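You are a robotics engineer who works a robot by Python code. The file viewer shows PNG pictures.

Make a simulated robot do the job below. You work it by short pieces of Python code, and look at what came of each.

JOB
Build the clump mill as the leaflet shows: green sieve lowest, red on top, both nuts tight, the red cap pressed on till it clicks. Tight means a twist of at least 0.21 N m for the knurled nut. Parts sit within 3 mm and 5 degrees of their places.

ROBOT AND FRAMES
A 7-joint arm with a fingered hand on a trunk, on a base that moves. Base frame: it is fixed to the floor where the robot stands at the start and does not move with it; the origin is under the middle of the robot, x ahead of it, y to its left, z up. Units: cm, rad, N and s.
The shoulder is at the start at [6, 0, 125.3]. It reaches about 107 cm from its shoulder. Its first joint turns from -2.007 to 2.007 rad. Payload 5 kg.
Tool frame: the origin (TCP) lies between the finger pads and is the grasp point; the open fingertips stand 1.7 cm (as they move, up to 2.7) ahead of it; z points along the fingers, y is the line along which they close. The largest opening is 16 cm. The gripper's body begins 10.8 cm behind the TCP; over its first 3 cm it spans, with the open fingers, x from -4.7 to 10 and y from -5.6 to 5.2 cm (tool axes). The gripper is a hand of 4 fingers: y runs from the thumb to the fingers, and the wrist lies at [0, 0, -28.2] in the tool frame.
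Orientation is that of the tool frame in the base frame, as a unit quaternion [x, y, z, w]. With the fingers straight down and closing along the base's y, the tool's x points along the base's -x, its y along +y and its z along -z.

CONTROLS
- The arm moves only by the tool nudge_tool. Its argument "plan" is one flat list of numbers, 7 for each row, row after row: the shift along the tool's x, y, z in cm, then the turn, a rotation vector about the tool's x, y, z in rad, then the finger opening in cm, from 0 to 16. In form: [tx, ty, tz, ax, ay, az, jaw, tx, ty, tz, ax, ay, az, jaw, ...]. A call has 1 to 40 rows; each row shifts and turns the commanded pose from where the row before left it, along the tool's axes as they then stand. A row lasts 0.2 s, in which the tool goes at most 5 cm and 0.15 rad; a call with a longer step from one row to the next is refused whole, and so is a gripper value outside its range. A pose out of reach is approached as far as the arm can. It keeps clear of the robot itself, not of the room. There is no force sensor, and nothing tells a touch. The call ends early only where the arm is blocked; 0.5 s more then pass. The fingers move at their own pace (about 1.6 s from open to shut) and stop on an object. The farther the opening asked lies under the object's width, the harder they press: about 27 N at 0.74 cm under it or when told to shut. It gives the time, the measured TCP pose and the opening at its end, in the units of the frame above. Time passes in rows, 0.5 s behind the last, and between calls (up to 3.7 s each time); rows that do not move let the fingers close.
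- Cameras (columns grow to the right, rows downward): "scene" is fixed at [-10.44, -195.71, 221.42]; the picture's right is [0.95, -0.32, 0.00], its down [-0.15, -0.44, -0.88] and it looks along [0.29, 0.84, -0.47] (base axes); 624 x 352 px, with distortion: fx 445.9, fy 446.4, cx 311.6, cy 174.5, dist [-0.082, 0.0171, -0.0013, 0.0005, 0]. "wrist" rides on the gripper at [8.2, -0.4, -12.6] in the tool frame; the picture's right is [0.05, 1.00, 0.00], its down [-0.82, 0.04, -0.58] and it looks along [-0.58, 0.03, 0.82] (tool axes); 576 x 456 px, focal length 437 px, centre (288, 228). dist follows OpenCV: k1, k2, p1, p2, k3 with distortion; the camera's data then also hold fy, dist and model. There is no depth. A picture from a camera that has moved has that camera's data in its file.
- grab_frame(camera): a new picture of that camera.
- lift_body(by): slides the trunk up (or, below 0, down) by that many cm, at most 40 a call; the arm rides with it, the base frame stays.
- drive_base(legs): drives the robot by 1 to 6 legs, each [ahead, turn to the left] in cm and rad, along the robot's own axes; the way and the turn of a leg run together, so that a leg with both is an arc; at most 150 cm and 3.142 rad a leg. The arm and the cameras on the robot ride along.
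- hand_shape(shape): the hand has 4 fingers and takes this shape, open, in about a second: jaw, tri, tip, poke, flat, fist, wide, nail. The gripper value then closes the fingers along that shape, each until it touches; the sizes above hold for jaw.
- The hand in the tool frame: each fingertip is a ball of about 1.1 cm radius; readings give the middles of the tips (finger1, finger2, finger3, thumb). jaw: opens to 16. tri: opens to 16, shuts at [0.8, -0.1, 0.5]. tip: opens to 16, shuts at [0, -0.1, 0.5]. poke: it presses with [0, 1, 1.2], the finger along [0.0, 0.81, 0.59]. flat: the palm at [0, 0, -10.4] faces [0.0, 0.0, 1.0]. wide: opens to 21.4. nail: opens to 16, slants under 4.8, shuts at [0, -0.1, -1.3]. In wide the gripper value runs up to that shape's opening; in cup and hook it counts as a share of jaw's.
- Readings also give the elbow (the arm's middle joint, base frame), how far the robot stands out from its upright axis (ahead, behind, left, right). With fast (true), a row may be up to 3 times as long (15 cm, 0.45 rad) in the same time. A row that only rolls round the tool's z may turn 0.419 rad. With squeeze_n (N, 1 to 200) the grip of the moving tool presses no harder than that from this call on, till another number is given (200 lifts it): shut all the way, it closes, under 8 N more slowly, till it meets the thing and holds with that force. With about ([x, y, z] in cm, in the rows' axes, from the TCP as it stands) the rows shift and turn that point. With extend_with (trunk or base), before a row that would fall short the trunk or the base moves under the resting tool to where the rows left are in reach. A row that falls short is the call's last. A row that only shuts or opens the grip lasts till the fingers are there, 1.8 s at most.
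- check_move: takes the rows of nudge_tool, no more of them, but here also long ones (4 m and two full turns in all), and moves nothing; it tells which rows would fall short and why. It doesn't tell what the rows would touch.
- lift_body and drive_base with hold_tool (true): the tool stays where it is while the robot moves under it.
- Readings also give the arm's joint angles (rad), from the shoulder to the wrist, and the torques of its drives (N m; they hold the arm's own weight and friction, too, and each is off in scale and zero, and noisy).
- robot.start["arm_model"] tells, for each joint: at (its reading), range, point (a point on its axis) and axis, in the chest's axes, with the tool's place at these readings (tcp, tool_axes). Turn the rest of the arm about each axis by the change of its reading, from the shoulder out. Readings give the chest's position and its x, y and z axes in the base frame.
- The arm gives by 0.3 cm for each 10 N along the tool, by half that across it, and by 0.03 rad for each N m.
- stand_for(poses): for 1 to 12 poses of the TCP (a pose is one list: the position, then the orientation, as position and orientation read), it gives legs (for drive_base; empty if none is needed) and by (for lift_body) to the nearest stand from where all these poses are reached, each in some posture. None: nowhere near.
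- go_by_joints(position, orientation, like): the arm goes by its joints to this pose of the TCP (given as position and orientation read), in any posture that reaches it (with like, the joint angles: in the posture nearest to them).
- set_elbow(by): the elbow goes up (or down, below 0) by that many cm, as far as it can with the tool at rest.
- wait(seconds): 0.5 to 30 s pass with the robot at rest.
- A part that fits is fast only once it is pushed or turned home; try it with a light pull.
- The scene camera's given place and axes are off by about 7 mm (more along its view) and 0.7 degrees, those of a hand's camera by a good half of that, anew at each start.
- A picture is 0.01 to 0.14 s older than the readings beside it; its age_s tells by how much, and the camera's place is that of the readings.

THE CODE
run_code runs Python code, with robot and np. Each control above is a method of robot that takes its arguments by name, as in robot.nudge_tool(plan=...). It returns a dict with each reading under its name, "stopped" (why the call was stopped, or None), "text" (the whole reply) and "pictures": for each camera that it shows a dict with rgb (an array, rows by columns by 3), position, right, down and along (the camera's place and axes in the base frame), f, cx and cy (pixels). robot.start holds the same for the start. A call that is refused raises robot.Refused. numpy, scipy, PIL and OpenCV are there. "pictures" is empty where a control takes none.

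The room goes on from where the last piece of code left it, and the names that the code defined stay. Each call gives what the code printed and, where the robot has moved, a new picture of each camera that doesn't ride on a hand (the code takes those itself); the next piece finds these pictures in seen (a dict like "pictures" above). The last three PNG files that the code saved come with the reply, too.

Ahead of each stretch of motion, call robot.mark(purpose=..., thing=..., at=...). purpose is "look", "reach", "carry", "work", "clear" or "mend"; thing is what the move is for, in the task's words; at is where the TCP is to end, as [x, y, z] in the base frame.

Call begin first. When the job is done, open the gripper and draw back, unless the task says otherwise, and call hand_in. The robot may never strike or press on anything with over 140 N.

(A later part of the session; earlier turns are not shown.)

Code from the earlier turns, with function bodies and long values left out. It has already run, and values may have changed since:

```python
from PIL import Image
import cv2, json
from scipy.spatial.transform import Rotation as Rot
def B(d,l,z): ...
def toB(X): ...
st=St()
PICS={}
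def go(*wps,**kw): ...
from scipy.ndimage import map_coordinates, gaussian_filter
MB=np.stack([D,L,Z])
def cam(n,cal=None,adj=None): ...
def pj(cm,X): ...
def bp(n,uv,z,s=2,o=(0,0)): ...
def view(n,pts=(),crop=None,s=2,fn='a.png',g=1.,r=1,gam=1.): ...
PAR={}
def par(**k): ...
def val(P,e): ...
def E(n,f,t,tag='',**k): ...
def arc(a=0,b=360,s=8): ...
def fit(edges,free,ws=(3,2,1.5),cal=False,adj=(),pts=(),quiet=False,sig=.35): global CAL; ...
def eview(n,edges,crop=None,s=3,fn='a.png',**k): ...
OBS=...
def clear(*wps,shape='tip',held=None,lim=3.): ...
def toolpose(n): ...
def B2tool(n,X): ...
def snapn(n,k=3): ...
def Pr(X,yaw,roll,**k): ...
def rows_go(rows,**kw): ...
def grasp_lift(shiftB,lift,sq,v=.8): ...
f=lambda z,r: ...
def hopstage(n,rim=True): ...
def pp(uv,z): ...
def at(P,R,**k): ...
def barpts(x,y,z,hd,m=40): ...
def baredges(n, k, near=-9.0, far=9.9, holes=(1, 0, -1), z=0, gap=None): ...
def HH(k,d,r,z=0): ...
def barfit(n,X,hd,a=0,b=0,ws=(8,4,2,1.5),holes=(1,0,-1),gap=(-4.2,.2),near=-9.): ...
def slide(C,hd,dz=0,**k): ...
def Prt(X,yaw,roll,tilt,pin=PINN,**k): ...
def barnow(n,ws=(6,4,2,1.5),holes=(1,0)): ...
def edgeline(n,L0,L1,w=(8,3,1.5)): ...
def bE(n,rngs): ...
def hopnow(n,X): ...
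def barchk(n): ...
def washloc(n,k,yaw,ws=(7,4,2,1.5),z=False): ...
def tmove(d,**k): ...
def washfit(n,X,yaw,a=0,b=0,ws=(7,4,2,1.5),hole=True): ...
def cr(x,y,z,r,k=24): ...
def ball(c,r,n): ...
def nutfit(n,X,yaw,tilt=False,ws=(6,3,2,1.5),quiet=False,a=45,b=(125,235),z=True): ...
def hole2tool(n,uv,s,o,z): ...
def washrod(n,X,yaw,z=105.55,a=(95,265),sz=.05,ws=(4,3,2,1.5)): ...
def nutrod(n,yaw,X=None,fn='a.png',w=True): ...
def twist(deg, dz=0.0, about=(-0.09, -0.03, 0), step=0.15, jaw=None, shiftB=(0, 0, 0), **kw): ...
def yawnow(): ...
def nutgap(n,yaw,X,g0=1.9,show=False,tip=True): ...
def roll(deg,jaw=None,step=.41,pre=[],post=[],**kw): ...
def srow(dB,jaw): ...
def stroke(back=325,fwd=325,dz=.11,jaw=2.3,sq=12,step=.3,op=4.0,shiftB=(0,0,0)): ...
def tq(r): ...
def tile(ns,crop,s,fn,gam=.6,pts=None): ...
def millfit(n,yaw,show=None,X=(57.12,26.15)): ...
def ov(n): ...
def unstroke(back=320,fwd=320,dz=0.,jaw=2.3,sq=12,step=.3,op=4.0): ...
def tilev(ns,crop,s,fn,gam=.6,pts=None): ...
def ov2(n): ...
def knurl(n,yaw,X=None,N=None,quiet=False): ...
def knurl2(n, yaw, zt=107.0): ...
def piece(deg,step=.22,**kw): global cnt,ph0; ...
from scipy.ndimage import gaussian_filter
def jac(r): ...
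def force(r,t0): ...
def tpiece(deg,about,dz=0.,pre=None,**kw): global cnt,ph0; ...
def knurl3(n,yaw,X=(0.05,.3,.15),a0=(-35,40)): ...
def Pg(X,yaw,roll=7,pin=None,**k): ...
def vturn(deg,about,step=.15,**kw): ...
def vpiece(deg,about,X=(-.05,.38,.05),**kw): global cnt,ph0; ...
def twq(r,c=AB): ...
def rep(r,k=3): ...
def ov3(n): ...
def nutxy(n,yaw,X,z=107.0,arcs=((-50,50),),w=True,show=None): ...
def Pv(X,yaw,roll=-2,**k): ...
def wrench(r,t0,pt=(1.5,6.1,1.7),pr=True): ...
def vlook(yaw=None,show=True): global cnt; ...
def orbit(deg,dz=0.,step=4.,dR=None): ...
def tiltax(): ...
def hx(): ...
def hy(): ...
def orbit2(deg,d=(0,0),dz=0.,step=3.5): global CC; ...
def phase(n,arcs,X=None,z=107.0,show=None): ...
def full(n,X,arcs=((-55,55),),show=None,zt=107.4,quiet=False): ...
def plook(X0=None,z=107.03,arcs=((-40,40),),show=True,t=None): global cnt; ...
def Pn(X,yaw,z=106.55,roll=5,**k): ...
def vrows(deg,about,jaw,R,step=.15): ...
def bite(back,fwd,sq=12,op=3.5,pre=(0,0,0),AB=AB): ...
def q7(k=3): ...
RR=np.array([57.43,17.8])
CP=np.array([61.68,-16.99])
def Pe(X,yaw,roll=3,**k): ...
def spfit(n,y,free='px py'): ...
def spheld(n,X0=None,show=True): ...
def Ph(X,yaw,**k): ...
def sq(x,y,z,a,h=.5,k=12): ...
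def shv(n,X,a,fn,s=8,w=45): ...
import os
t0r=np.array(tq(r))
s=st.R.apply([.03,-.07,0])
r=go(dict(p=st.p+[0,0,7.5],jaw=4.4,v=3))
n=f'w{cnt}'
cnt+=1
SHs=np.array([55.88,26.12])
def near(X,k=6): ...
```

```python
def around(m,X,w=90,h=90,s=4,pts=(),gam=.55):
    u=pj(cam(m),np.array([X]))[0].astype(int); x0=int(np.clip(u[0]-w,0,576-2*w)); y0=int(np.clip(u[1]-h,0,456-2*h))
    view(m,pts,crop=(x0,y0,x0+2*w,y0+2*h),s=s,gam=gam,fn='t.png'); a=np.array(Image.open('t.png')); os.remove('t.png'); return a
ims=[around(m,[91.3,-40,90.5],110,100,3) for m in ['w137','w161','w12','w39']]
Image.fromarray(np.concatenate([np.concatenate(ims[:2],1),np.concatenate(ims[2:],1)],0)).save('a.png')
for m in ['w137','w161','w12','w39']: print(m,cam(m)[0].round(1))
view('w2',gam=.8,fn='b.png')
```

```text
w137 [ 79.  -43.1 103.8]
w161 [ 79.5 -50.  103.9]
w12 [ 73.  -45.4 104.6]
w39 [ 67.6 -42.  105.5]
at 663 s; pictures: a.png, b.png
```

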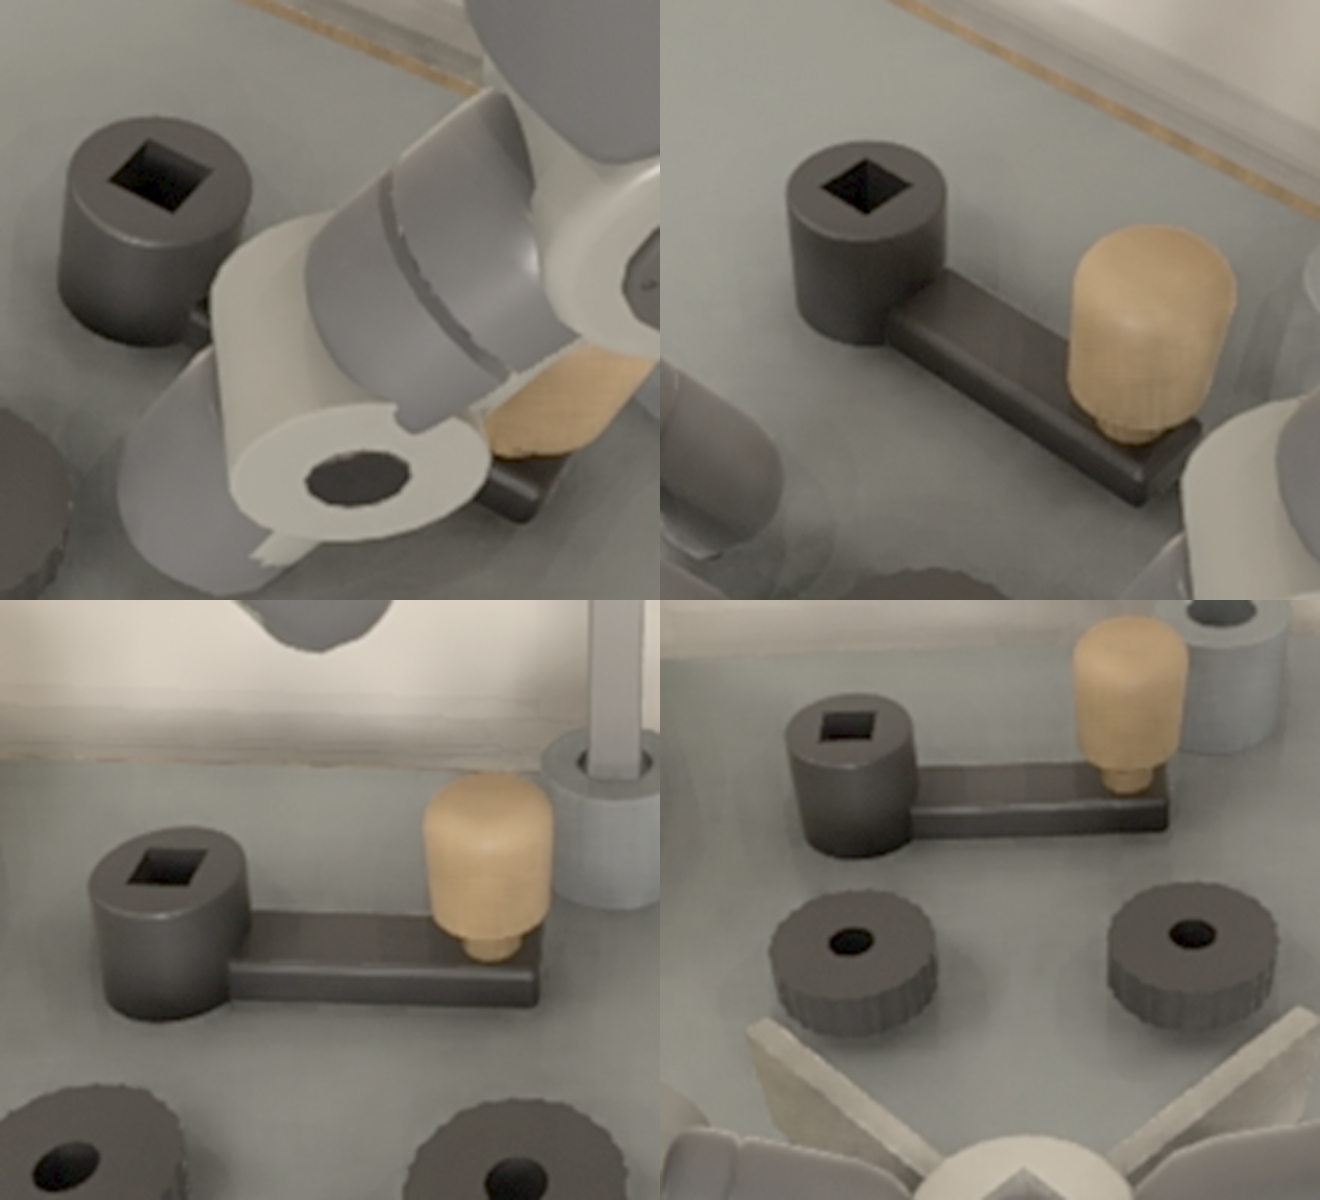

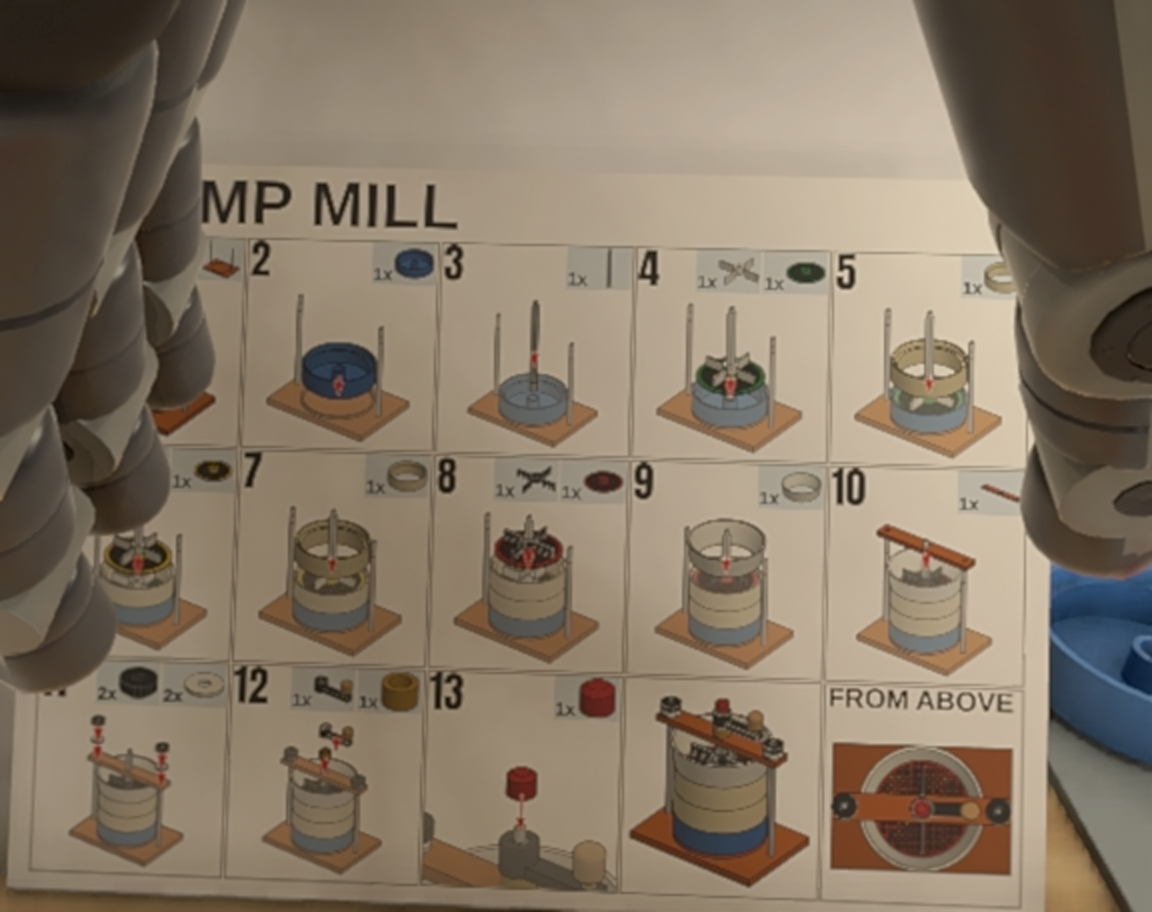

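```python
def kframe(P):
    R=Rot.from_euler('xyz',[P['ka'],P['kb'],0],degrees=True)*Rot.from_euler('z',P['kw'],degrees=True); return np.array([P['kx'],P['ky'],P['kz']]),R.as_matrix()
def KC(x,h,r):
    def f(P,t,C):
        c,R=kframe(P); a=np.radians(t-P['kw']); rr=val(P,r); return c+np.stack([val(P,x)+rr*np.cos(a),rr*np.sin(a),val(P,h)+0*a],1)@R.T
    return f
def KS(x,r,side):
    def f(P,t,C):
        c,R=kframe(P); c=c+R[:,0]*val(P,x); d=((c-C)@R)[:2]; n=np.linalg.norm(d); rr=val(P,r); a=np.arctan2(d[1],d[0])+side*(np.pi/2+np.arcsin(rr/n))
        return c+np.stack([rr*np.cos(a)+0*t,rr*np.sin(a)+0*t,t],1)@R.T
    return f
def KL(A,Bq):
    def f(P,t,C):
        c,R=kframe(P); a=np.array([val(P,e) for e in A]); b=np.array([val(P,e) for e in Bq]); return c+(a+(b-a)*t[:,None])@R.T
    return f
par(kx=91.24,ky=-37.21,kz=(89.05,.05),ka=(0,3),kb=(0,3),kw=(-90,5),kR=(1.25,.05),kH=(2.14,.1),kq=(.53,.05),kL=(5.45,.3),kr=(1.0,.1),kE=(6.2,.3),kW=(.72,.1),kT=(.7,.1))
def kedges(n,arm=True,knob=True,hubside=(1,-1)):
    C=cam(n)[0]; y=np.degrees(np.arctan2(PAR['ky']-C[1],PAR['kx']-C[0])); t=np.linspace(.15,.85,8)
    es=[E(n,KC(0,'kH','kR'),arc(y-70,y+70,7),'top'),E(n,KC(0,0,'kR'),arc(y+115,y+200,7),'bot')]
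    for s in hubside: es.append(E(n,KS(0,'kR',s),np.linspace(.9,1.9,8),'hs'))
    cs=[('kq','kq'),('-kq','kq'),('-kq','-kq'),('kq','-kq')]
    for i in range(4): es.append(E(n,KL((*cs[i],'kH'),(*cs[(i+1)%4],'kH')),t,'sq',thr=2))
    if arm: es+=[E(n,KL((1.6,'-kW',0),(5.8,'-kW',0)),np.linspace(0,1,20),'an'),E(n,KL((1.6,'kW','kT'),(3.6,'kW','kT')),np.linspace(0,1,12),'af')]
    if knob: es+=[E(n,KS('kL','kr',s),np.linspace(1.8,2.8,8),'ks') for s in (1,-1)]
    return es
ES={m:kedges(m) for m in ['w161','w12','w39']}; es=sum(ES.values(),[])
fit(es,'kx ky kw',ws=(5,3),adj=list(ES)); fit(es,'kx ky kw kR kH kq kL kr kW kT',ws=(3,2,1.5),adj=list(ES))
ims=[]
for m in ES:
    cm=cam(m); ims.append(around(m,[91.3,-40,90.5],90,80,3,pts=[np.concatenate([e['f'](PAR,e['t'],cm[0]) for e in ES[m]]),np.concatenate([KC('kL',h,'kr')(PAR,arc(0,360,15),0) for h in (1.2,3.4)])]))
Image.fromarray(np.concatenate(ims,1)).save('a.png')
```

```text
kx=91.242(0.03) ky=-37.197(0.04) kw=-88.671(0.09)
w161/top:21/21,0.43 w161/bot:12/13,0.37 w161/hs:8/8,0.19 w161/hs:8/8,0.08 w161/sq:8/8,0.11 w161/sq:8/8,0.11 w161/sq:8/8,0.87 w161/sq:8/8,0.66 w161/an:20/20,0.24 w161/af:12/12,0.40 w161/ks:8/8,1.20 w161/ks:8/8,0.26 w12/top:21/21,0.42 w12/bot:13/13,0.20 w12/hs:8/8,0.19 w12/hs:8/8,0.23 w12/sq:8/8,0.10 w12/sq:8/8,0.08 w12/sq:8/8,0.72 w12/sq:8/8,0.40 w12/an:20/20,0.15 w12/af:12/12,0.80 w12/ks:8/8,0.47 w12/ks:8/8,0.52 w39/top:21/21,0.45 w39/bot:13/13,0.12 w39/hs:8/8,0.13 w39/hs:8/8,0.09 w39/sq:8/8,0.06 w39/sq:8/8,0.19 w39/sq:8/8,0.84 w39/sq:8/8,0.35 w39/an:20/20,0.07 w39/af:12/12,0.73 w39/ks:8/8,0.38 w39/ks:8/8,0.52
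kx=91.266(0.05) ky=-37.223(0.04) kw=-89.187(0.13) kR=1.242(0.00) kH=2.165(0.01) kq=0.510(0.00) kL=5.451(0.01) kr=1.022(0.00) kW=0.661(0.01) kT=0.838(0.01)
w161/top:21/21,0.42 w161/bot:12/13,0.17 w161/hs:8/8,0.30 w161/hs:8/8,0.23 w161/sq:8/8,0.30 w161/sq:8/8,0.10 w161/sq:8/8,0.43 w161/sq:8/8,0.27 w161/an:20/20,0.04 w161/af:12/12,0.09 w161/ks:8/8,0.27 w161/ks:8/8,0.35 w12/top:21/21,0.37 w12/bot:13/13,0.07 w12/hs:8/8,0.27 w12/hs:8/8,0.35 w12/sq:8/8,0.24 w12/sq:8/8,0.24 w12/sq:8/8,0.35 w12/sq:8/8,0.18 w12/an:20/20,0.12 w12/af:12/12,0.10 w12/ks:8/8,0.40 w12/ks:8/8,0.30 w39/top:21/21,0.40 w39/bot:13/13,0.11 w39/hs:8/8,0.26 w39/hs:8/8,0.20 w39/sq:8/8,0.16 w39/sq:8/8,0.16 w39/sq:8/8,0.57 w39/sq:8/8,0.11 w39/an:20/20,0.12 w39/af:12/12,0.16 w39/ks:8/8,0.18 w39/ks:8/8,0.34
at 663 s; pictures: a.png
```

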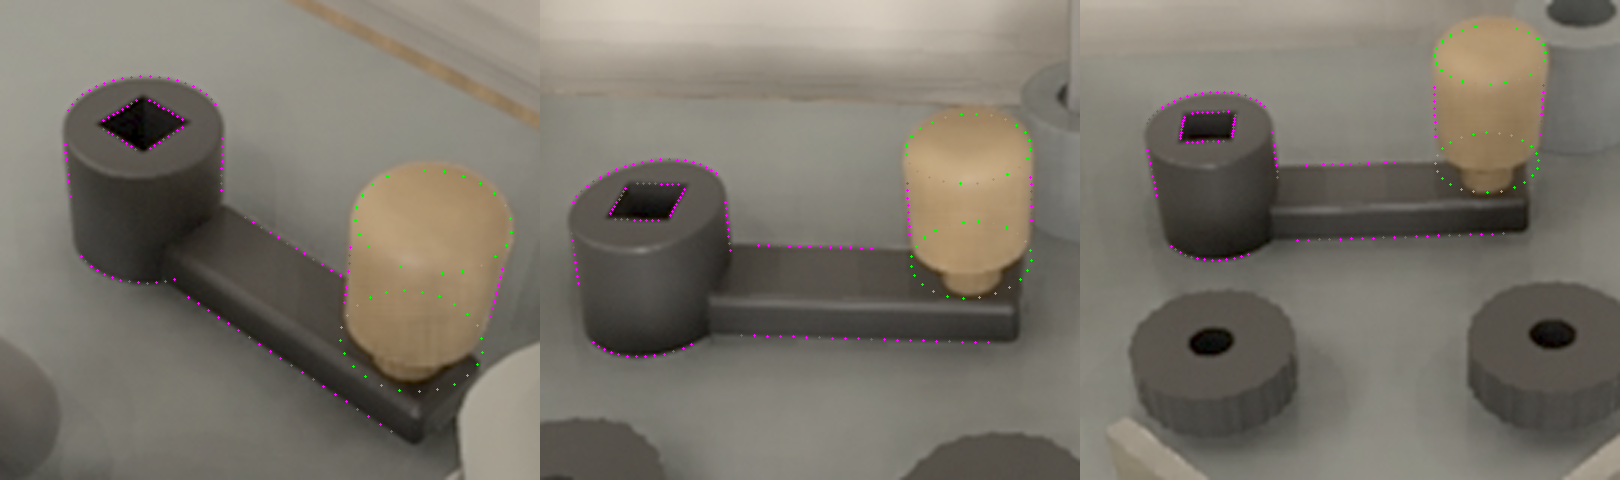

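```python
KH=np.array([91.26,-37.22]); KWD=-89.2
def kmid(H,w,d=2.615): return np.array([H[0]+d*np.cos(np.radians(w)),H[1]+d*np.sin(np.radians(w))])
KM=kmid(KH,KWD); PK=np.array([0,-.1,.5]); TL=9
OBS['knob']=('v',*kmid(KH,KWD,5.45),92.9,1.05); OBS['hub']=('v',*KH,91.22,1.25); OBS.pop('spacer'); OBS['cap']=('v',*CP,90.5,1.0)
ERR=np.array([-.3,-.4,.05])
def Pk(X,yaw,**k):
    w=Prt(X,yaw,-1.7,TL,pin=PK,**k); w['p']=w['p']-ERR; return w
W=[Pr([60,12,112.8],-35,2,jaw=6),Pk([70,-15,104],-12,jaw=9),Pk([87,-37,97.5],.8,jaw=9.2),Pk([*KM,95.6],.8,jaw=9.2,v=3)]
clear(*W,shape='tip'); clear(*W,Pk([*KM,91.15],.8,jaw=9.0,v=1),shape='tip')
```

```text
21 rows, reach 75.1 {'knob': (2.1, 20), 'shaft': (2.9, 0), 'shelf': (0.9, 14)} every row is in reach

25 rows, reach 74.9 {'knob': (0.3, 24), 'holder': (0.3, 24), 'shaft': (2.9, 0), 'hub': (1.0, 24), 'mat': (0.9, 24), 'shelf': (0.9, 14)} every row is in reach
at 663 s; pictures: scene
```

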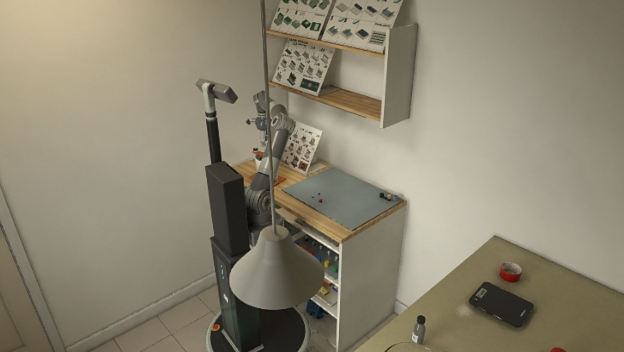

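```python
robot.mark(purpose='reach',thing='crank',at=list(B(*KM,91.6)))
W=[Pr([59,10,112.5],-35,2,jaw=6),Pk([67,-13,100],-14,jaw=9),Pk([86,-36,96.3],.8,jaw=9.2),Pk([*KM,95.6],.8,jaw=9.2,v=3)]
clear(*W,shape='tip')
r=go(*W); print(r['fingertips'])
n=f'w{cnt}'; cnt+=1; snapn(n,4)
es=kedges(n); fit(es,'kx ky kw',ws=(6,4,2))
view(n,[np.concatenate([e['f'](PAR,e['t'],cam(n)[0]) for e in es]),cr(94.66,-44.63,91.4,1.35)],gam=.7)
```

```text
21 rows, reach 75.1 {'knob': (2.1, 20), 'shaft': (2.6, 0)} every row is in reach

t 667.7 pos [99.47 -0.22 95.99] B [ 91.13 -39.87  95.99] err [-0.32 -0.57 -0.05] rerr [-0.11  0.07 -0.36] grip 9.08 elbowB [ 47.37 -39.25 125.86] stopped None
   q [0.461, 1.164, 0.972, 0.82, -1.37, 1.559, -1.953] tau [0.45, -48.28, 8.29, -6.33, -0.01, -0.34, -0.02] chest [16.9, -16.18, 112.34]
[[3.01, 12.44, -1.51], [0.05, 5.61, 0.58], [-2.95, 12.33, -1.3], [-0.01, -5.81, 0.4]]
[array([ 90.34,  -4.36, 107.21]), array([ 90.34,  -4.36, 107.21])] 3.386058824723847
kx=91.193(0.00) ky=-37.110(0.00) kw=-89.555(0.07)
w269/top:21/21,0.21 w269/bot:13/13,0.26 w269/hs:8/8,0.35 w269/hs:6/8,1.23 w269/sq:8/8,0.73 w269/sq:8/8,0.10 w269/sq:8/8,0.47 w269/sq:8/8,0.33 w269/an:20/20,0.22 w269/af:12/12,0.85 w269/ks:8/8,0.22 w269/ks:8/8,0.40
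at 668 s; pictures: scene, a.png
```

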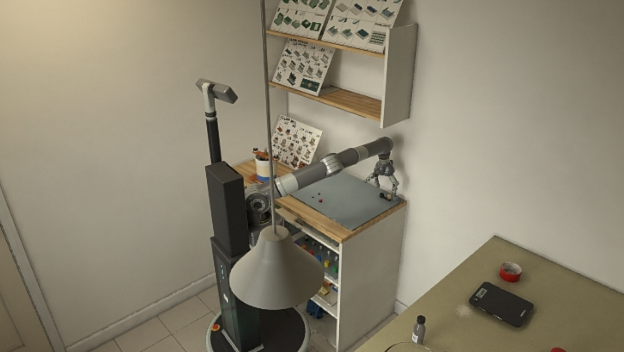

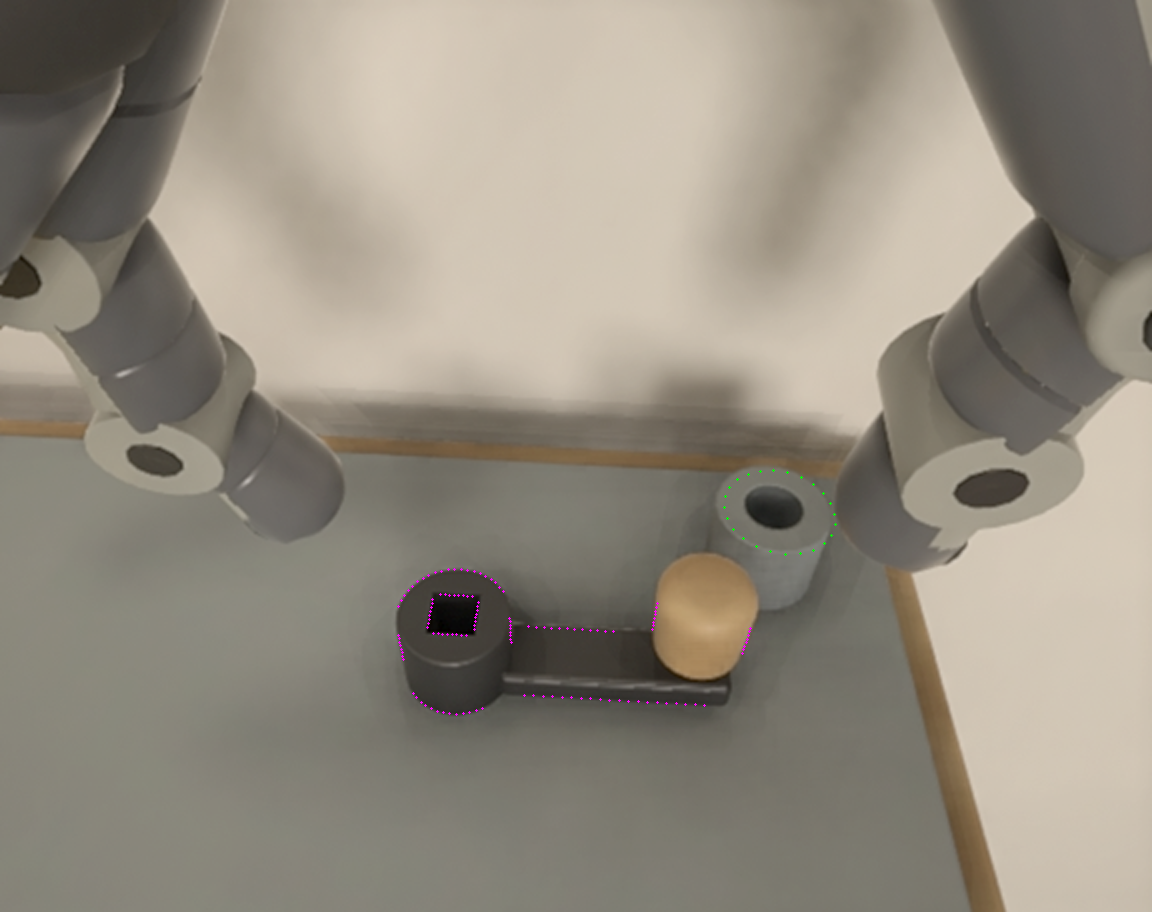

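```python
KH=np.array([91.2,-37.13]); KWD=-89.5; KM=kmid(KH,KWD); ERR=np.array([-.32,-.52,0.0])
r=go(Pk([*KM,93.2],.7,jaw=9.1,v=2.4,blend=.4),Pk([*KM,91.15],.7,jaw=9.0,v=1.)); print(r['fingertips'])
n=f'w{cnt}'; cnt+=1; snapn(n,4); par(kz=(89.05,.15))
es=kedges(n); fit(es,'kx ky kw',ws=(6,4),quiet=True); fit(es,'kx ky kz kw',ws=(2,1.5))
def kin(n):
    c,R=kframe(PAR); t,Rt=toolpose(n); print('   hub@1.85 in tool',B2tool(n,c+R@[0,0,1.85]).round(2),'knob@2.35',B2tool(n,c+R@[PAR['kL'],0,2.35]).round(2))
    return Rt.T@(c-t),Rt.T@R
KI=kin(n)
view(n,[np.concatenate([e['f'](PAR,e['t'],cm_) for e in es for cm_ in [cam(n)[0]]])],gam=.7)
```

```text
t 668.9 pos [99.29 -0.01 91.79] B [ 91.05 -39.6   91.79] err [-0.42 -0.53  0.15] rerr [-0.2  -0.06 -0.27] grip 9.08 elbowB [ 47.36 -40.07 124.13] stopped None
   q [0.476, 1.199, 0.96, 0.885, -1.361, 1.463, -1.878] tau [0.23, -47.01, 8.02, -6.36, 0.11, -0.42, -0.04] chest [16.9, -16.18, 112.34]
[[3.01, 12.44, -1.51], [0.05, 5.61, 0.58], [-2.95, 12.33, -1.3], [-0.01, -5.81, 0.4]]
[array([ 90.3 ,  -4.14, 102.87]), array([ 90.3 ,  -4.14, 102.87])] 6.236769767300195
kx=91.288(0.01) ky=-37.209(0.00) kz=89.146(0.01) kw=-89.311(0.08)
w270/top:21/21,0.34 w270/bot:13/13,0.24 w270/hs:8/8,0.25 w270/hs:5/8,0.51 w270/sq:8/8,0.88 w270/sq:8/8,0.32 w270/sq:8/8,0.51 w270/sq:8/8,0.51 w270/an:20/20,0.26 w270/af:12/12,0.58 w270/ks:8/8,0.36 w270/ks:8/8,0.49
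   hub@1.85 in tool [-0.08  2.41  0.69] knob@2.35 [-0.15 -3.05  0.38]
at 669 s; pictures: scene, a.png
```

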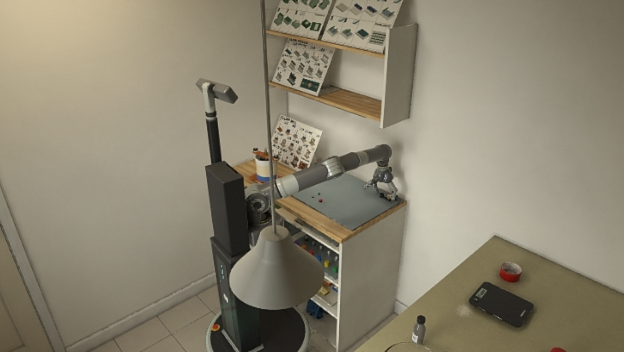

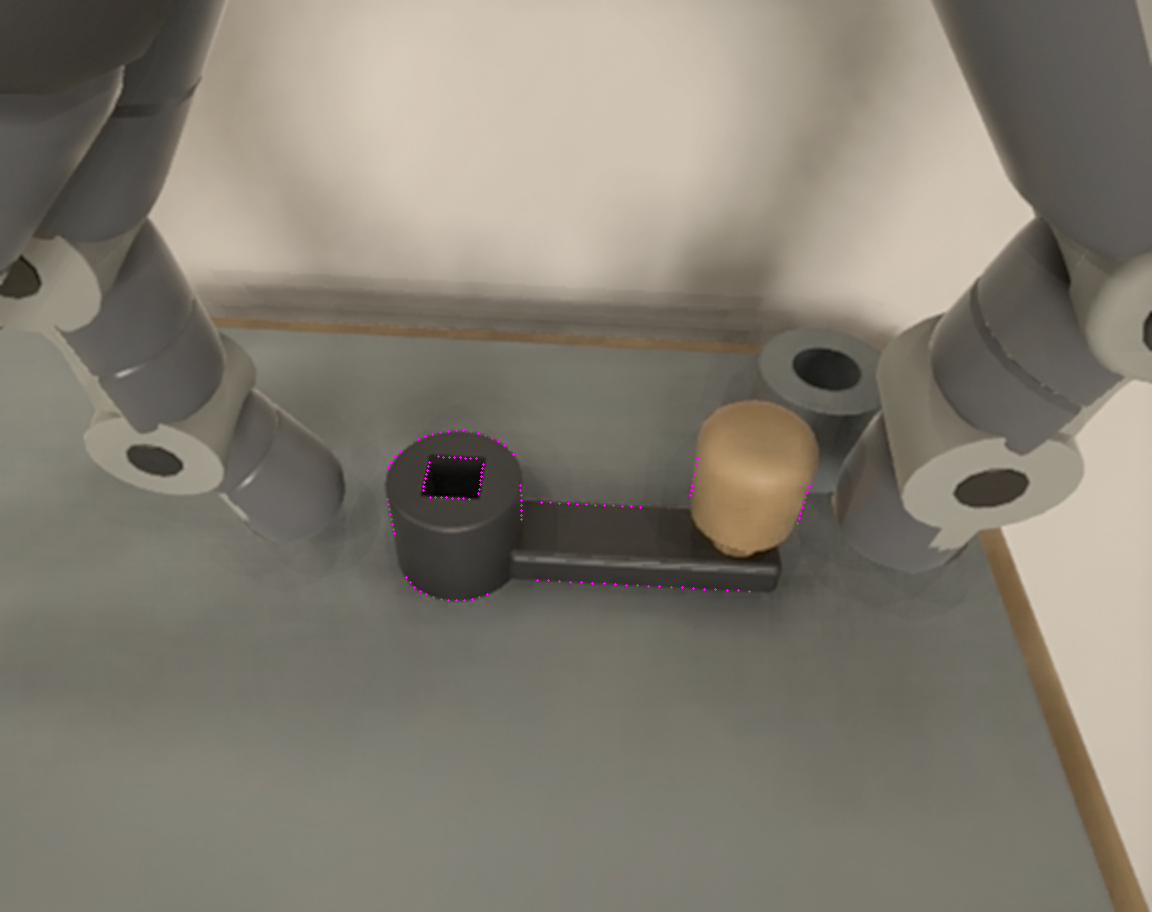

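```python
robot.mark(purpose='carry',thing='crank',at=list(B(56.35,23.6,109.3)))
s=toB(st.R.apply([-.11,-.11,.06]))
r=grasp_lift(s,4.0,10,v=1.)
n=f'w{cnt}'; cnt+=1; snapn(n,4)
def kheld(n,KI,show=True,hubside=(1,-1),crop=(150,150,450,330)):
    t,Rt=toolpose(n); c=t+Rt@KI[0]; R=Rt@KI[1]; w=np.degrees(np.arctan2(R[1,0],R[0,0])); e=(Rot.from_matrix(R)*Rot.from_euler('z',-w,degrees=True)).as_euler('xyz',degrees=True)
    par(kx=(c[0],.5),ky=(c[1],.5),kz=(c[2],.5),ka=(e[0],8),kb=(e[1],8),kw=(w,5))
    es=kedges(n,hubside=hubside); fit(es,'kx ky kz kw',ws=(6,4),quiet=True); fit(es,'kx ky kz ka kb kw',ws=(3,2,1.5))
    if show: eview(n,es,crop=crop,s=4,gam=.6)
    return kin(n)
KI=kheld(n,(KI[0]+[.11,.11,-.06],KI[1]),hubside=())
```

```text
t 671.8 pos [99.45 -0.19 95.65] B [ 91.13 -39.83  95.65] err [-0.41 -0.66  0.05] rerr [-0.2  -0.06 -0.27] grip 7.19 elbowB [ 47.4  -39.29 125.2 ] stopped None
   q [0.469, 1.171, 0.995, 0.84, -1.393, 1.55, -1.932] tau [-0.06, -47.66, 8.06, -6.36, 0.11, -0.31, -0.04] chest [16.8, -16.25, 112.31]
[[2.98, 9.85, 0.28], [0.01, 4.72, 0.62], [-3.02, 10.75, -0.04], [0.02, -4.88, 0.38]]
[array([ 90.41,  -4.22, 106.85]), array([ 90.41,  -4.22, 106.85])] 7.919272102420403
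kx=91.213(0.01) ky=-37.238(0.01) kz=93.129(0.01) ka=0.419(0.27) kb=1.077(0.21) kw=-88.607(0.20)
w271/top:20/21,0.26 w271/bot:13/13,0.10 w271/sq:8/8,0.81 w271/sq:8/8,0.57 w271/sq:8/8,0.04 w271/sq:8/8,0.37 w271/an:20/20,0.14 w271/af:12/12,0.83 w271/ks:8/8,0.24 w271/ks:8/8,0.57
   hub@1.85 in tool [0.04 2.52 0.62] knob@2.35 [-0.09 -2.94  0.36]
at 672 s; pictures: scene, a.png
```

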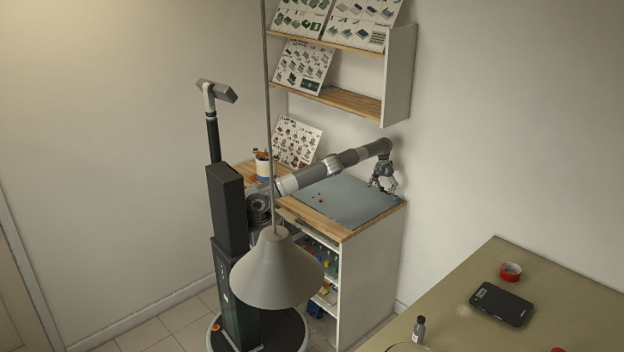

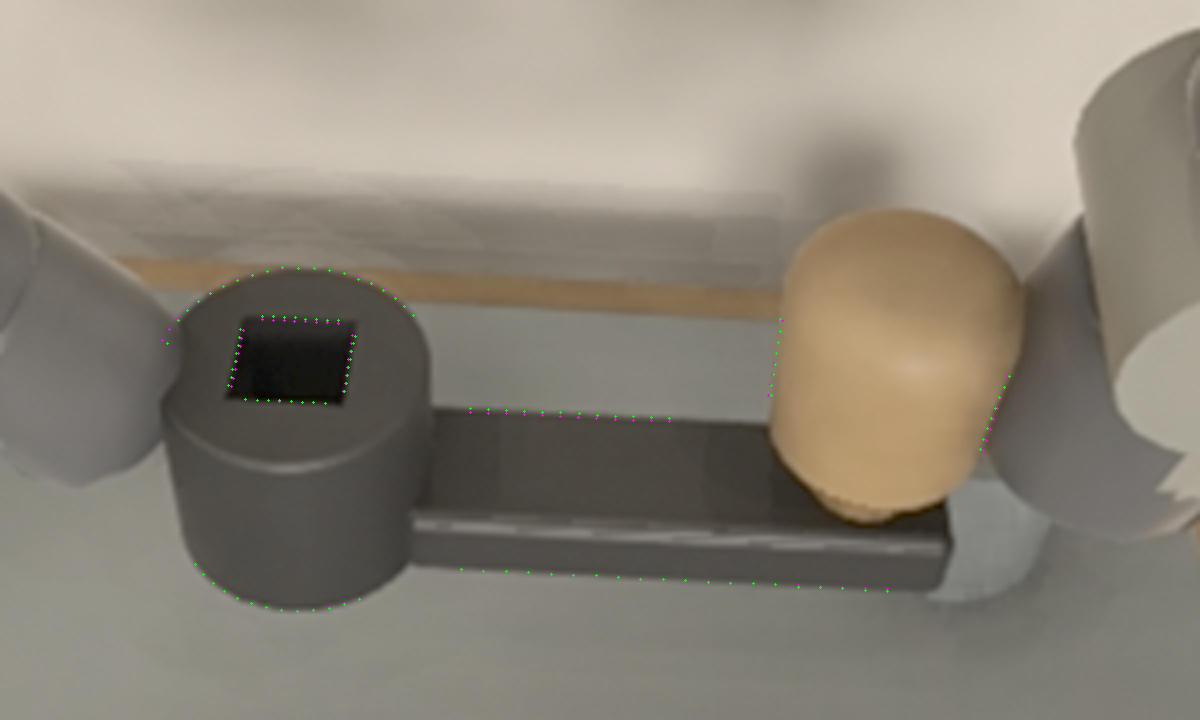

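```python
def shead(n,X,zs,dbg=None):
    cm=cam(n); I=PICS[n]['img'].astype(np.float32); C=cm[0]; az=np.arctan2(X[1]-C[1],X[0]-C[0]); rt=np.array([np.sin(az),-np.cos(az),0]); s=np.arange(-1.0,1.001,.01); prof=[]
    for z in zs:
        u=pj(cm,np.array([*X,z])+s[:,None]*rt); prof.append(np.stack([map_coordinates(I[...,c],[u[:,1],u[:,0]],order=3) for c in range(3)],1))
    return np.degrees(az),s,np.array(prof)
import matplotlib; matplotlib.use('Agg')
```

```text
Traceback (most recent call last):
  File "code382", line 6, in <module>
    import matplotlib; matplotlib.use('Agg')
    ^^^^^^^^^^^^^^^^^
ModuleNotFoundError: No module named 'matplotlib'
at 672 s; pictures: none, as the robot has not moved
```

```python
ims=[]
for m,X,z0,z1 in [('w265',(55.84,26.05),104.9,107.2),('w268',(55.85,26.17),106.2,107.3),('w266',(55.9,26.11),104.9,106.),('w252',(55.83,26.17),105.2,107.8),('w222',(56.5,26.2),105.2,107.8)]:
    az,s,pf=shead(m,X,np.linspace(z1,z0,60)); J=cv2.resize((255*(np.clip(pf,0,255)/255)**.7).astype(np.uint8),(603,150),interpolation=cv2.INTER_CUBIC); ims.append(J)
    P=pf.mean(0); g=np.linalg.norm(np.gradient(P,axis=0),axis=1); g=gaussian_filter(g,1.5)
    pk=[(round(float(s[i]),2),round(float(g[i]),1)) for i in range(2,len(s)-2) if g[i]>g[i-1] and g[i]>=g[i+1] and g[i]>.8]; print(m,'az',round(az,1),pk)
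Image.fromarray(np.concatenate(ims,0)).save('a.png')
```

```text
w265 az -40.7 [(-0.81, 4.8), (-0.64, 1.1), (0.13, 3.8), (0.33, 0.9), (0.56, 0.8), (0.73, 7.4)]
w268 az -39.0 [(-0.73, 15.0), (0.06, 4.0), (0.21, 1.6), (0.49, 0.9), (0.64, 6.7), (0.74, 19.9)]
w266 az -39.9 [(-0.84, 7.8), (-0.69, 1.7), (0.13, 3.2), (0.28, 1.3), (0.39, 1.2), (0.57, 1.6), (0.73, 9.2)]
w252 az -64.2 [(-0.57, 4.6), (0.35, 3.1), (0.44, 2.9), (0.6, 3.9), (0.74, 1.8)]
w222 az 41.0 [(-0.77, 2.0), (-0.67, 1.7), (-0.51, 7.4), (-0.06, 0.8), (0.08, 1.3), (0.2, 1.0), (0.36, 1.2), (0.41, 2.1), (0.5, 6.0), (0.6, 1.4), (0.73, 1.3), (0.84, 1.3)]
at 672 s; pictures: a.png
```

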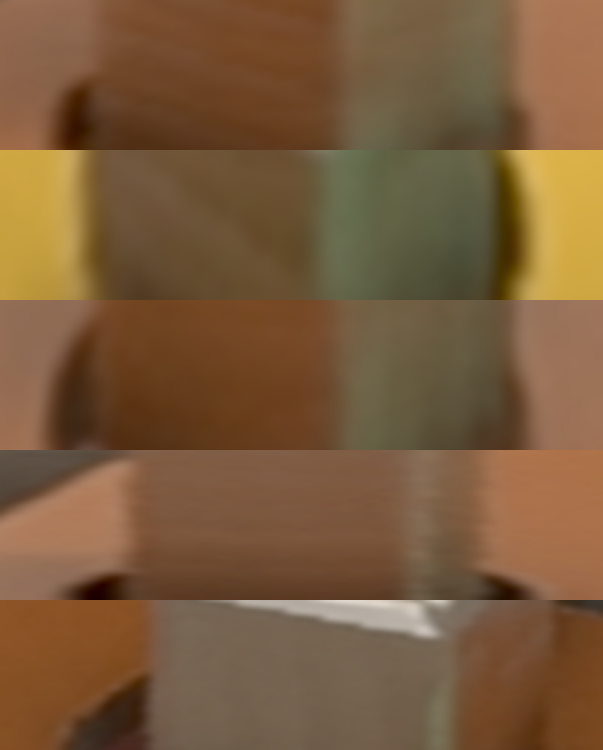

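```python
def hd(m,a,b,z,s=2):
    P=bp(m,[a,b],z,s); return round(float(np.degrees(np.arctan2(*(P[1]-P[0])[[1,0]]))),1)
print('blade w261',hd('w261',(716,393),(428,438),101.3),'bar',hd('w261',(533,690),(499,170),105.25))
print('blade w265',hd('w265',(785,778),(487,596),101.3))
ims=[]
for m,X in [('w265',(55.84,26.05)),('w268',(55.85,26.17)),('w252',(55.83,26.17)),('w261',(55.85,26.2)),('w222',(56.5,26.2))]:
    g=np.arange(-1.2,1.201,.008); XX,YY=np.meshgrid(-g,-g,indexing='ij'); P=np.stack([X[0]+XX,X[1]+YY,108.8+0*XX],-1).reshape(-1,3); u=pj(cam(m),P); I=PICS[m]['img'].astype(np.float32)
    J=np.stack([map_coordinates(I[...,c],[u[:,1],u[:,0]],order=3) for c in range(3)],1).reshape(len(g),len(g),3); ims.append(cv2.resize(np.clip(J,0,255).astype(np.uint8),None,fx=1.5,fy=1.5))
ims.append(ims[0]*0)
Image.fromarray(np.concatenate([np.concatenate(ims[:3],1),np.concatenate(ims[3:],1)],0)).save('a.png')
```

```text
blade w261 12.5 bar -80.3
blade w265 13.1
at 672 s; pictures: a.png
```

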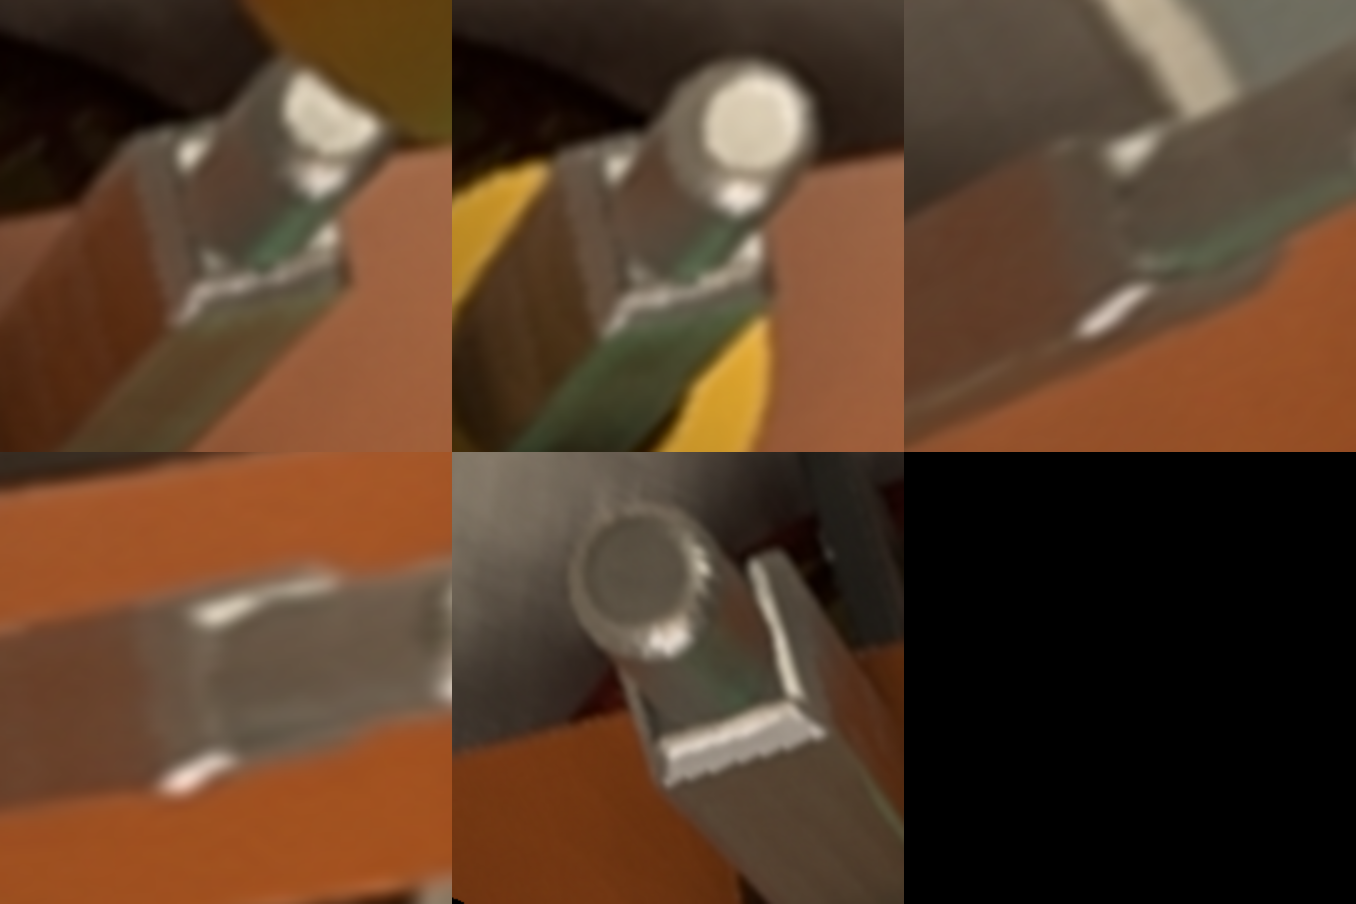

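```python
def PK_(X,w,**k):
    Rc=Rot.from_euler('z',w,degrees=True).as_matrix(); Rt=Rc@KI[1].T; p=np.array(X,float)-Rt@KI[0]
    return dict(p=B(*p)-ERR,R=Rot.from_matrix(MB.T@Rt),**k)
SHs=np.array([55.86,26.14]); ERR=np.array([-.2,-.2,.05])
W=[PK_([84,-32,95.5],-88),PK_([67,-10,101],-83),PK_([61,6,112.5],-79),PK_([56.5,23.5,113.3],-75.5,blend=1),PK_([*SHs,112.3],-75.5,v=2)]
held=np.array([[*(KI[0]+KI[1]@np.array([x,0,h])),1.2] for x,h in [(0,1),(2.7,.4),(5.45,.4),(5.45,2.7)]])
clear(*W,shape='tip',held=held,lim=4)
```

```text
21 rows, reach 71.6 {'knob': (3.8, 0), 'shaft': (3.0, 20), 'hub': (3.9, 0), 'shelf': (2.6, 4), 'held-knob': (1.7, 0), 'held-shaft': (1.9, 20), 'held-hub': (2.3, 0)} every row is in reach
at 672 s; pictures: scene
```

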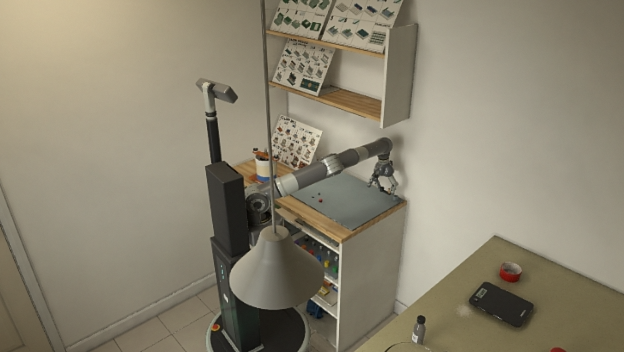

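```python
OBS.pop('knob'); OBS.pop('hub')
r=go(*W); print(r['fingertips'])
n=f'w{cnt}'; cnt+=1; snapn(n,4)
KI2=kheld(n,KI,show=False,hubside=())
es=kedges(n,hubside=())
view(n,[np.concatenate([e['f'](PAR,e['t'],cam(n)[0]) for e in es]),np.r_[cr(*SHs,110.15,.27),sq(*SHs,108.6,14.5)],cr(*SHs,106.66,1.2),cr(*RR,107.03,1.48)],crop=(130,150,450,420),s=4,gam=.7)
```

```text
t 676.5 pos [ 42.16  44.17 114.91] B [ 56.28  23.7  114.91] err [-0.29 -0.24  0.09] rerr [ 0.06 -0.34 -0.54] grip 7.19 elbowB [ 39.07 -13.86 141.5 ] stopped None
   q [-0.302, 0.672, 1.182, 1.349, -1.342, 1.766, -1.016] tau [0.25, -32.65, 8.06, -7.49, -0.28, -0.42, 0.01] chest [16.81, -16.23, 112.21]
[[2.98, 9.85, 0.28], [0.01, 4.72, 0.62], [-2.98, 10.66, -0.06], [0.02, -4.88, 0.38]]
[array([ 33.89,  37.97, 125.82]), array([ 33.89,  37.97, 125.82])] 3.3766980384990255
kx=55.822(0.01) ky=26.131(0.01) kz=112.340(0.01) ka=-0.574(0.28) kb=-0.218(0.20) kw=-76.104(0.20)
w272/top:20/21,0.31 w272/bot:13/13,0.07 w272/sq:8/8,0.71 w272/sq:8/8,0.72 w272/sq:8/8,0.08 w272/sq:8/8,0.28 w272/an:20/20,0.15 w272/af:9/12,1.01 w272/ks:8/8,0.40 w272/ks:8/8,0.77
   hub@1.85 in tool [-0.01  2.52  0.62] knob@2.35 [-0.14 -2.94  0.32]
at 676 s; pictures: scene, a.png
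```

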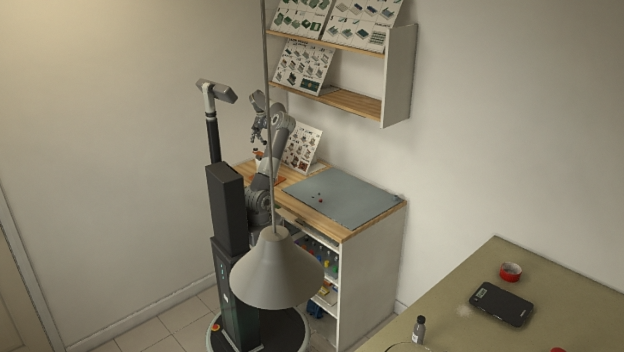

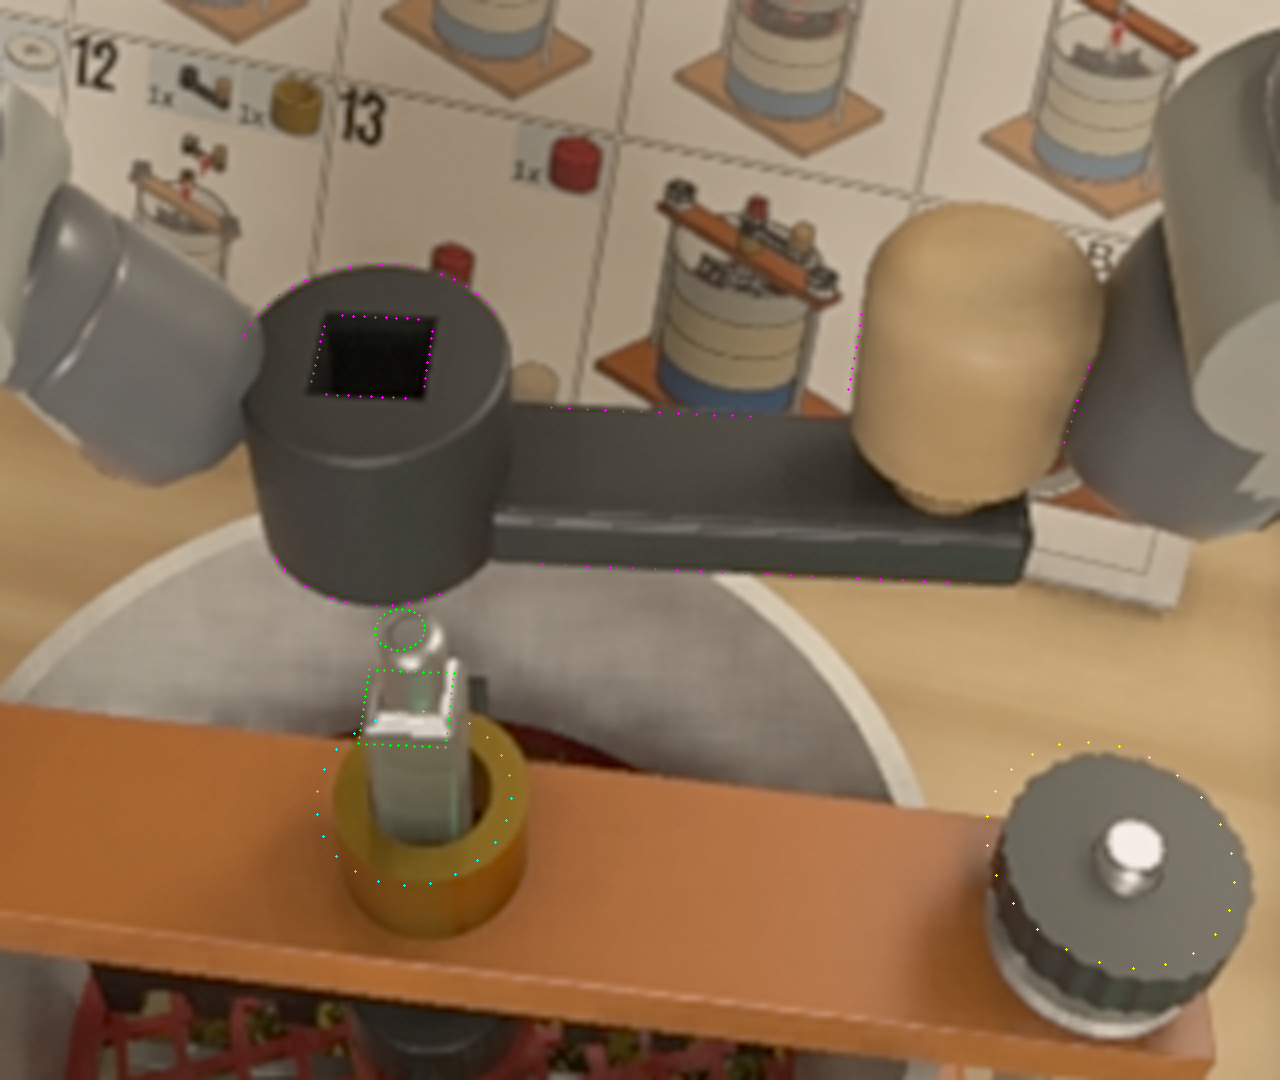

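```python
p0=st.p+B(.06,-.07,0); R1=Rot.from_euler('z',.6,degrees=True)
hubp=st.p+st.R.apply(KI2[0]); p0=p0+(hubp+R1.apply(st.p-hubp)-st.p)
r=go(dict(p=p0+[0,0,-1.8],R=R1*st.R,v=1.8,blend=.3),dict(p=p0+[0,0,-3.05],v=.6)); t0r=np.array(tq(r))
n=f'w{cnt}'; cnt+=1; snapn(n,4)
KI2=kheld(n,KI2,show=False,hubside=())
Hh=(PAR['kx'],PAR['ky']); es=kedges(n,hubside=())
view(n,[np.concatenate([e['f'](PAR,e['t'],cam(n)[0]) for e in es]),np.r_[cr(*Hh,110.15,.27),sq(*Hh,106.66,14.5)],cr(*Hh,106.66,1.2)],crop=(170,200,310,350),s=7,gam=.7)
```

```text
t 677.7 pos [ 42.34  44.24 111.89] B [ 56.47  23.69 111.89] err [-0.22 -0.15  0.12] rerr [-0.09 -0.16 -0.16] grip 7.19 elbowB [ 40.02 -14.28 141.05] stopped None
   q [-0.286, 0.696, 1.18, 1.408, -1.335, 1.691, -0.969] tau [0.74, -33.0, 8.68, -7.42, -0.25, -0.32, -0.04] chest [16.8, -16.19, 112.21]
[array([ 34.22,  37.98, 122.68]), array([ 34.22,  37.98, 122.68])] 5.055740842267706
kx=55.983(0.01) ky=26.123(0.01) kz=109.278(0.01) ka=-0.769(0.28) kb=-0.058(0.19) kw=-75.109(0.20)
w273/top:20/21,0.26 w273/bot:13/13,0.14 w273/sq:8/8,0.69 w273/sq:8/8,0.46 w273/sq:8/8,0.07 w273/sq:8/8,0.42 w273/an:20/20,0.18 w273/af:12/12,0.85 w273/ks:7/8,0.37 w273/ks:8/8,0.63
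   hub@1.85 in tool [0.01 2.52 0.59] knob@2.35 [-0.13 -2.94  0.28]
at 678 s; pictures: scene, a.png
```

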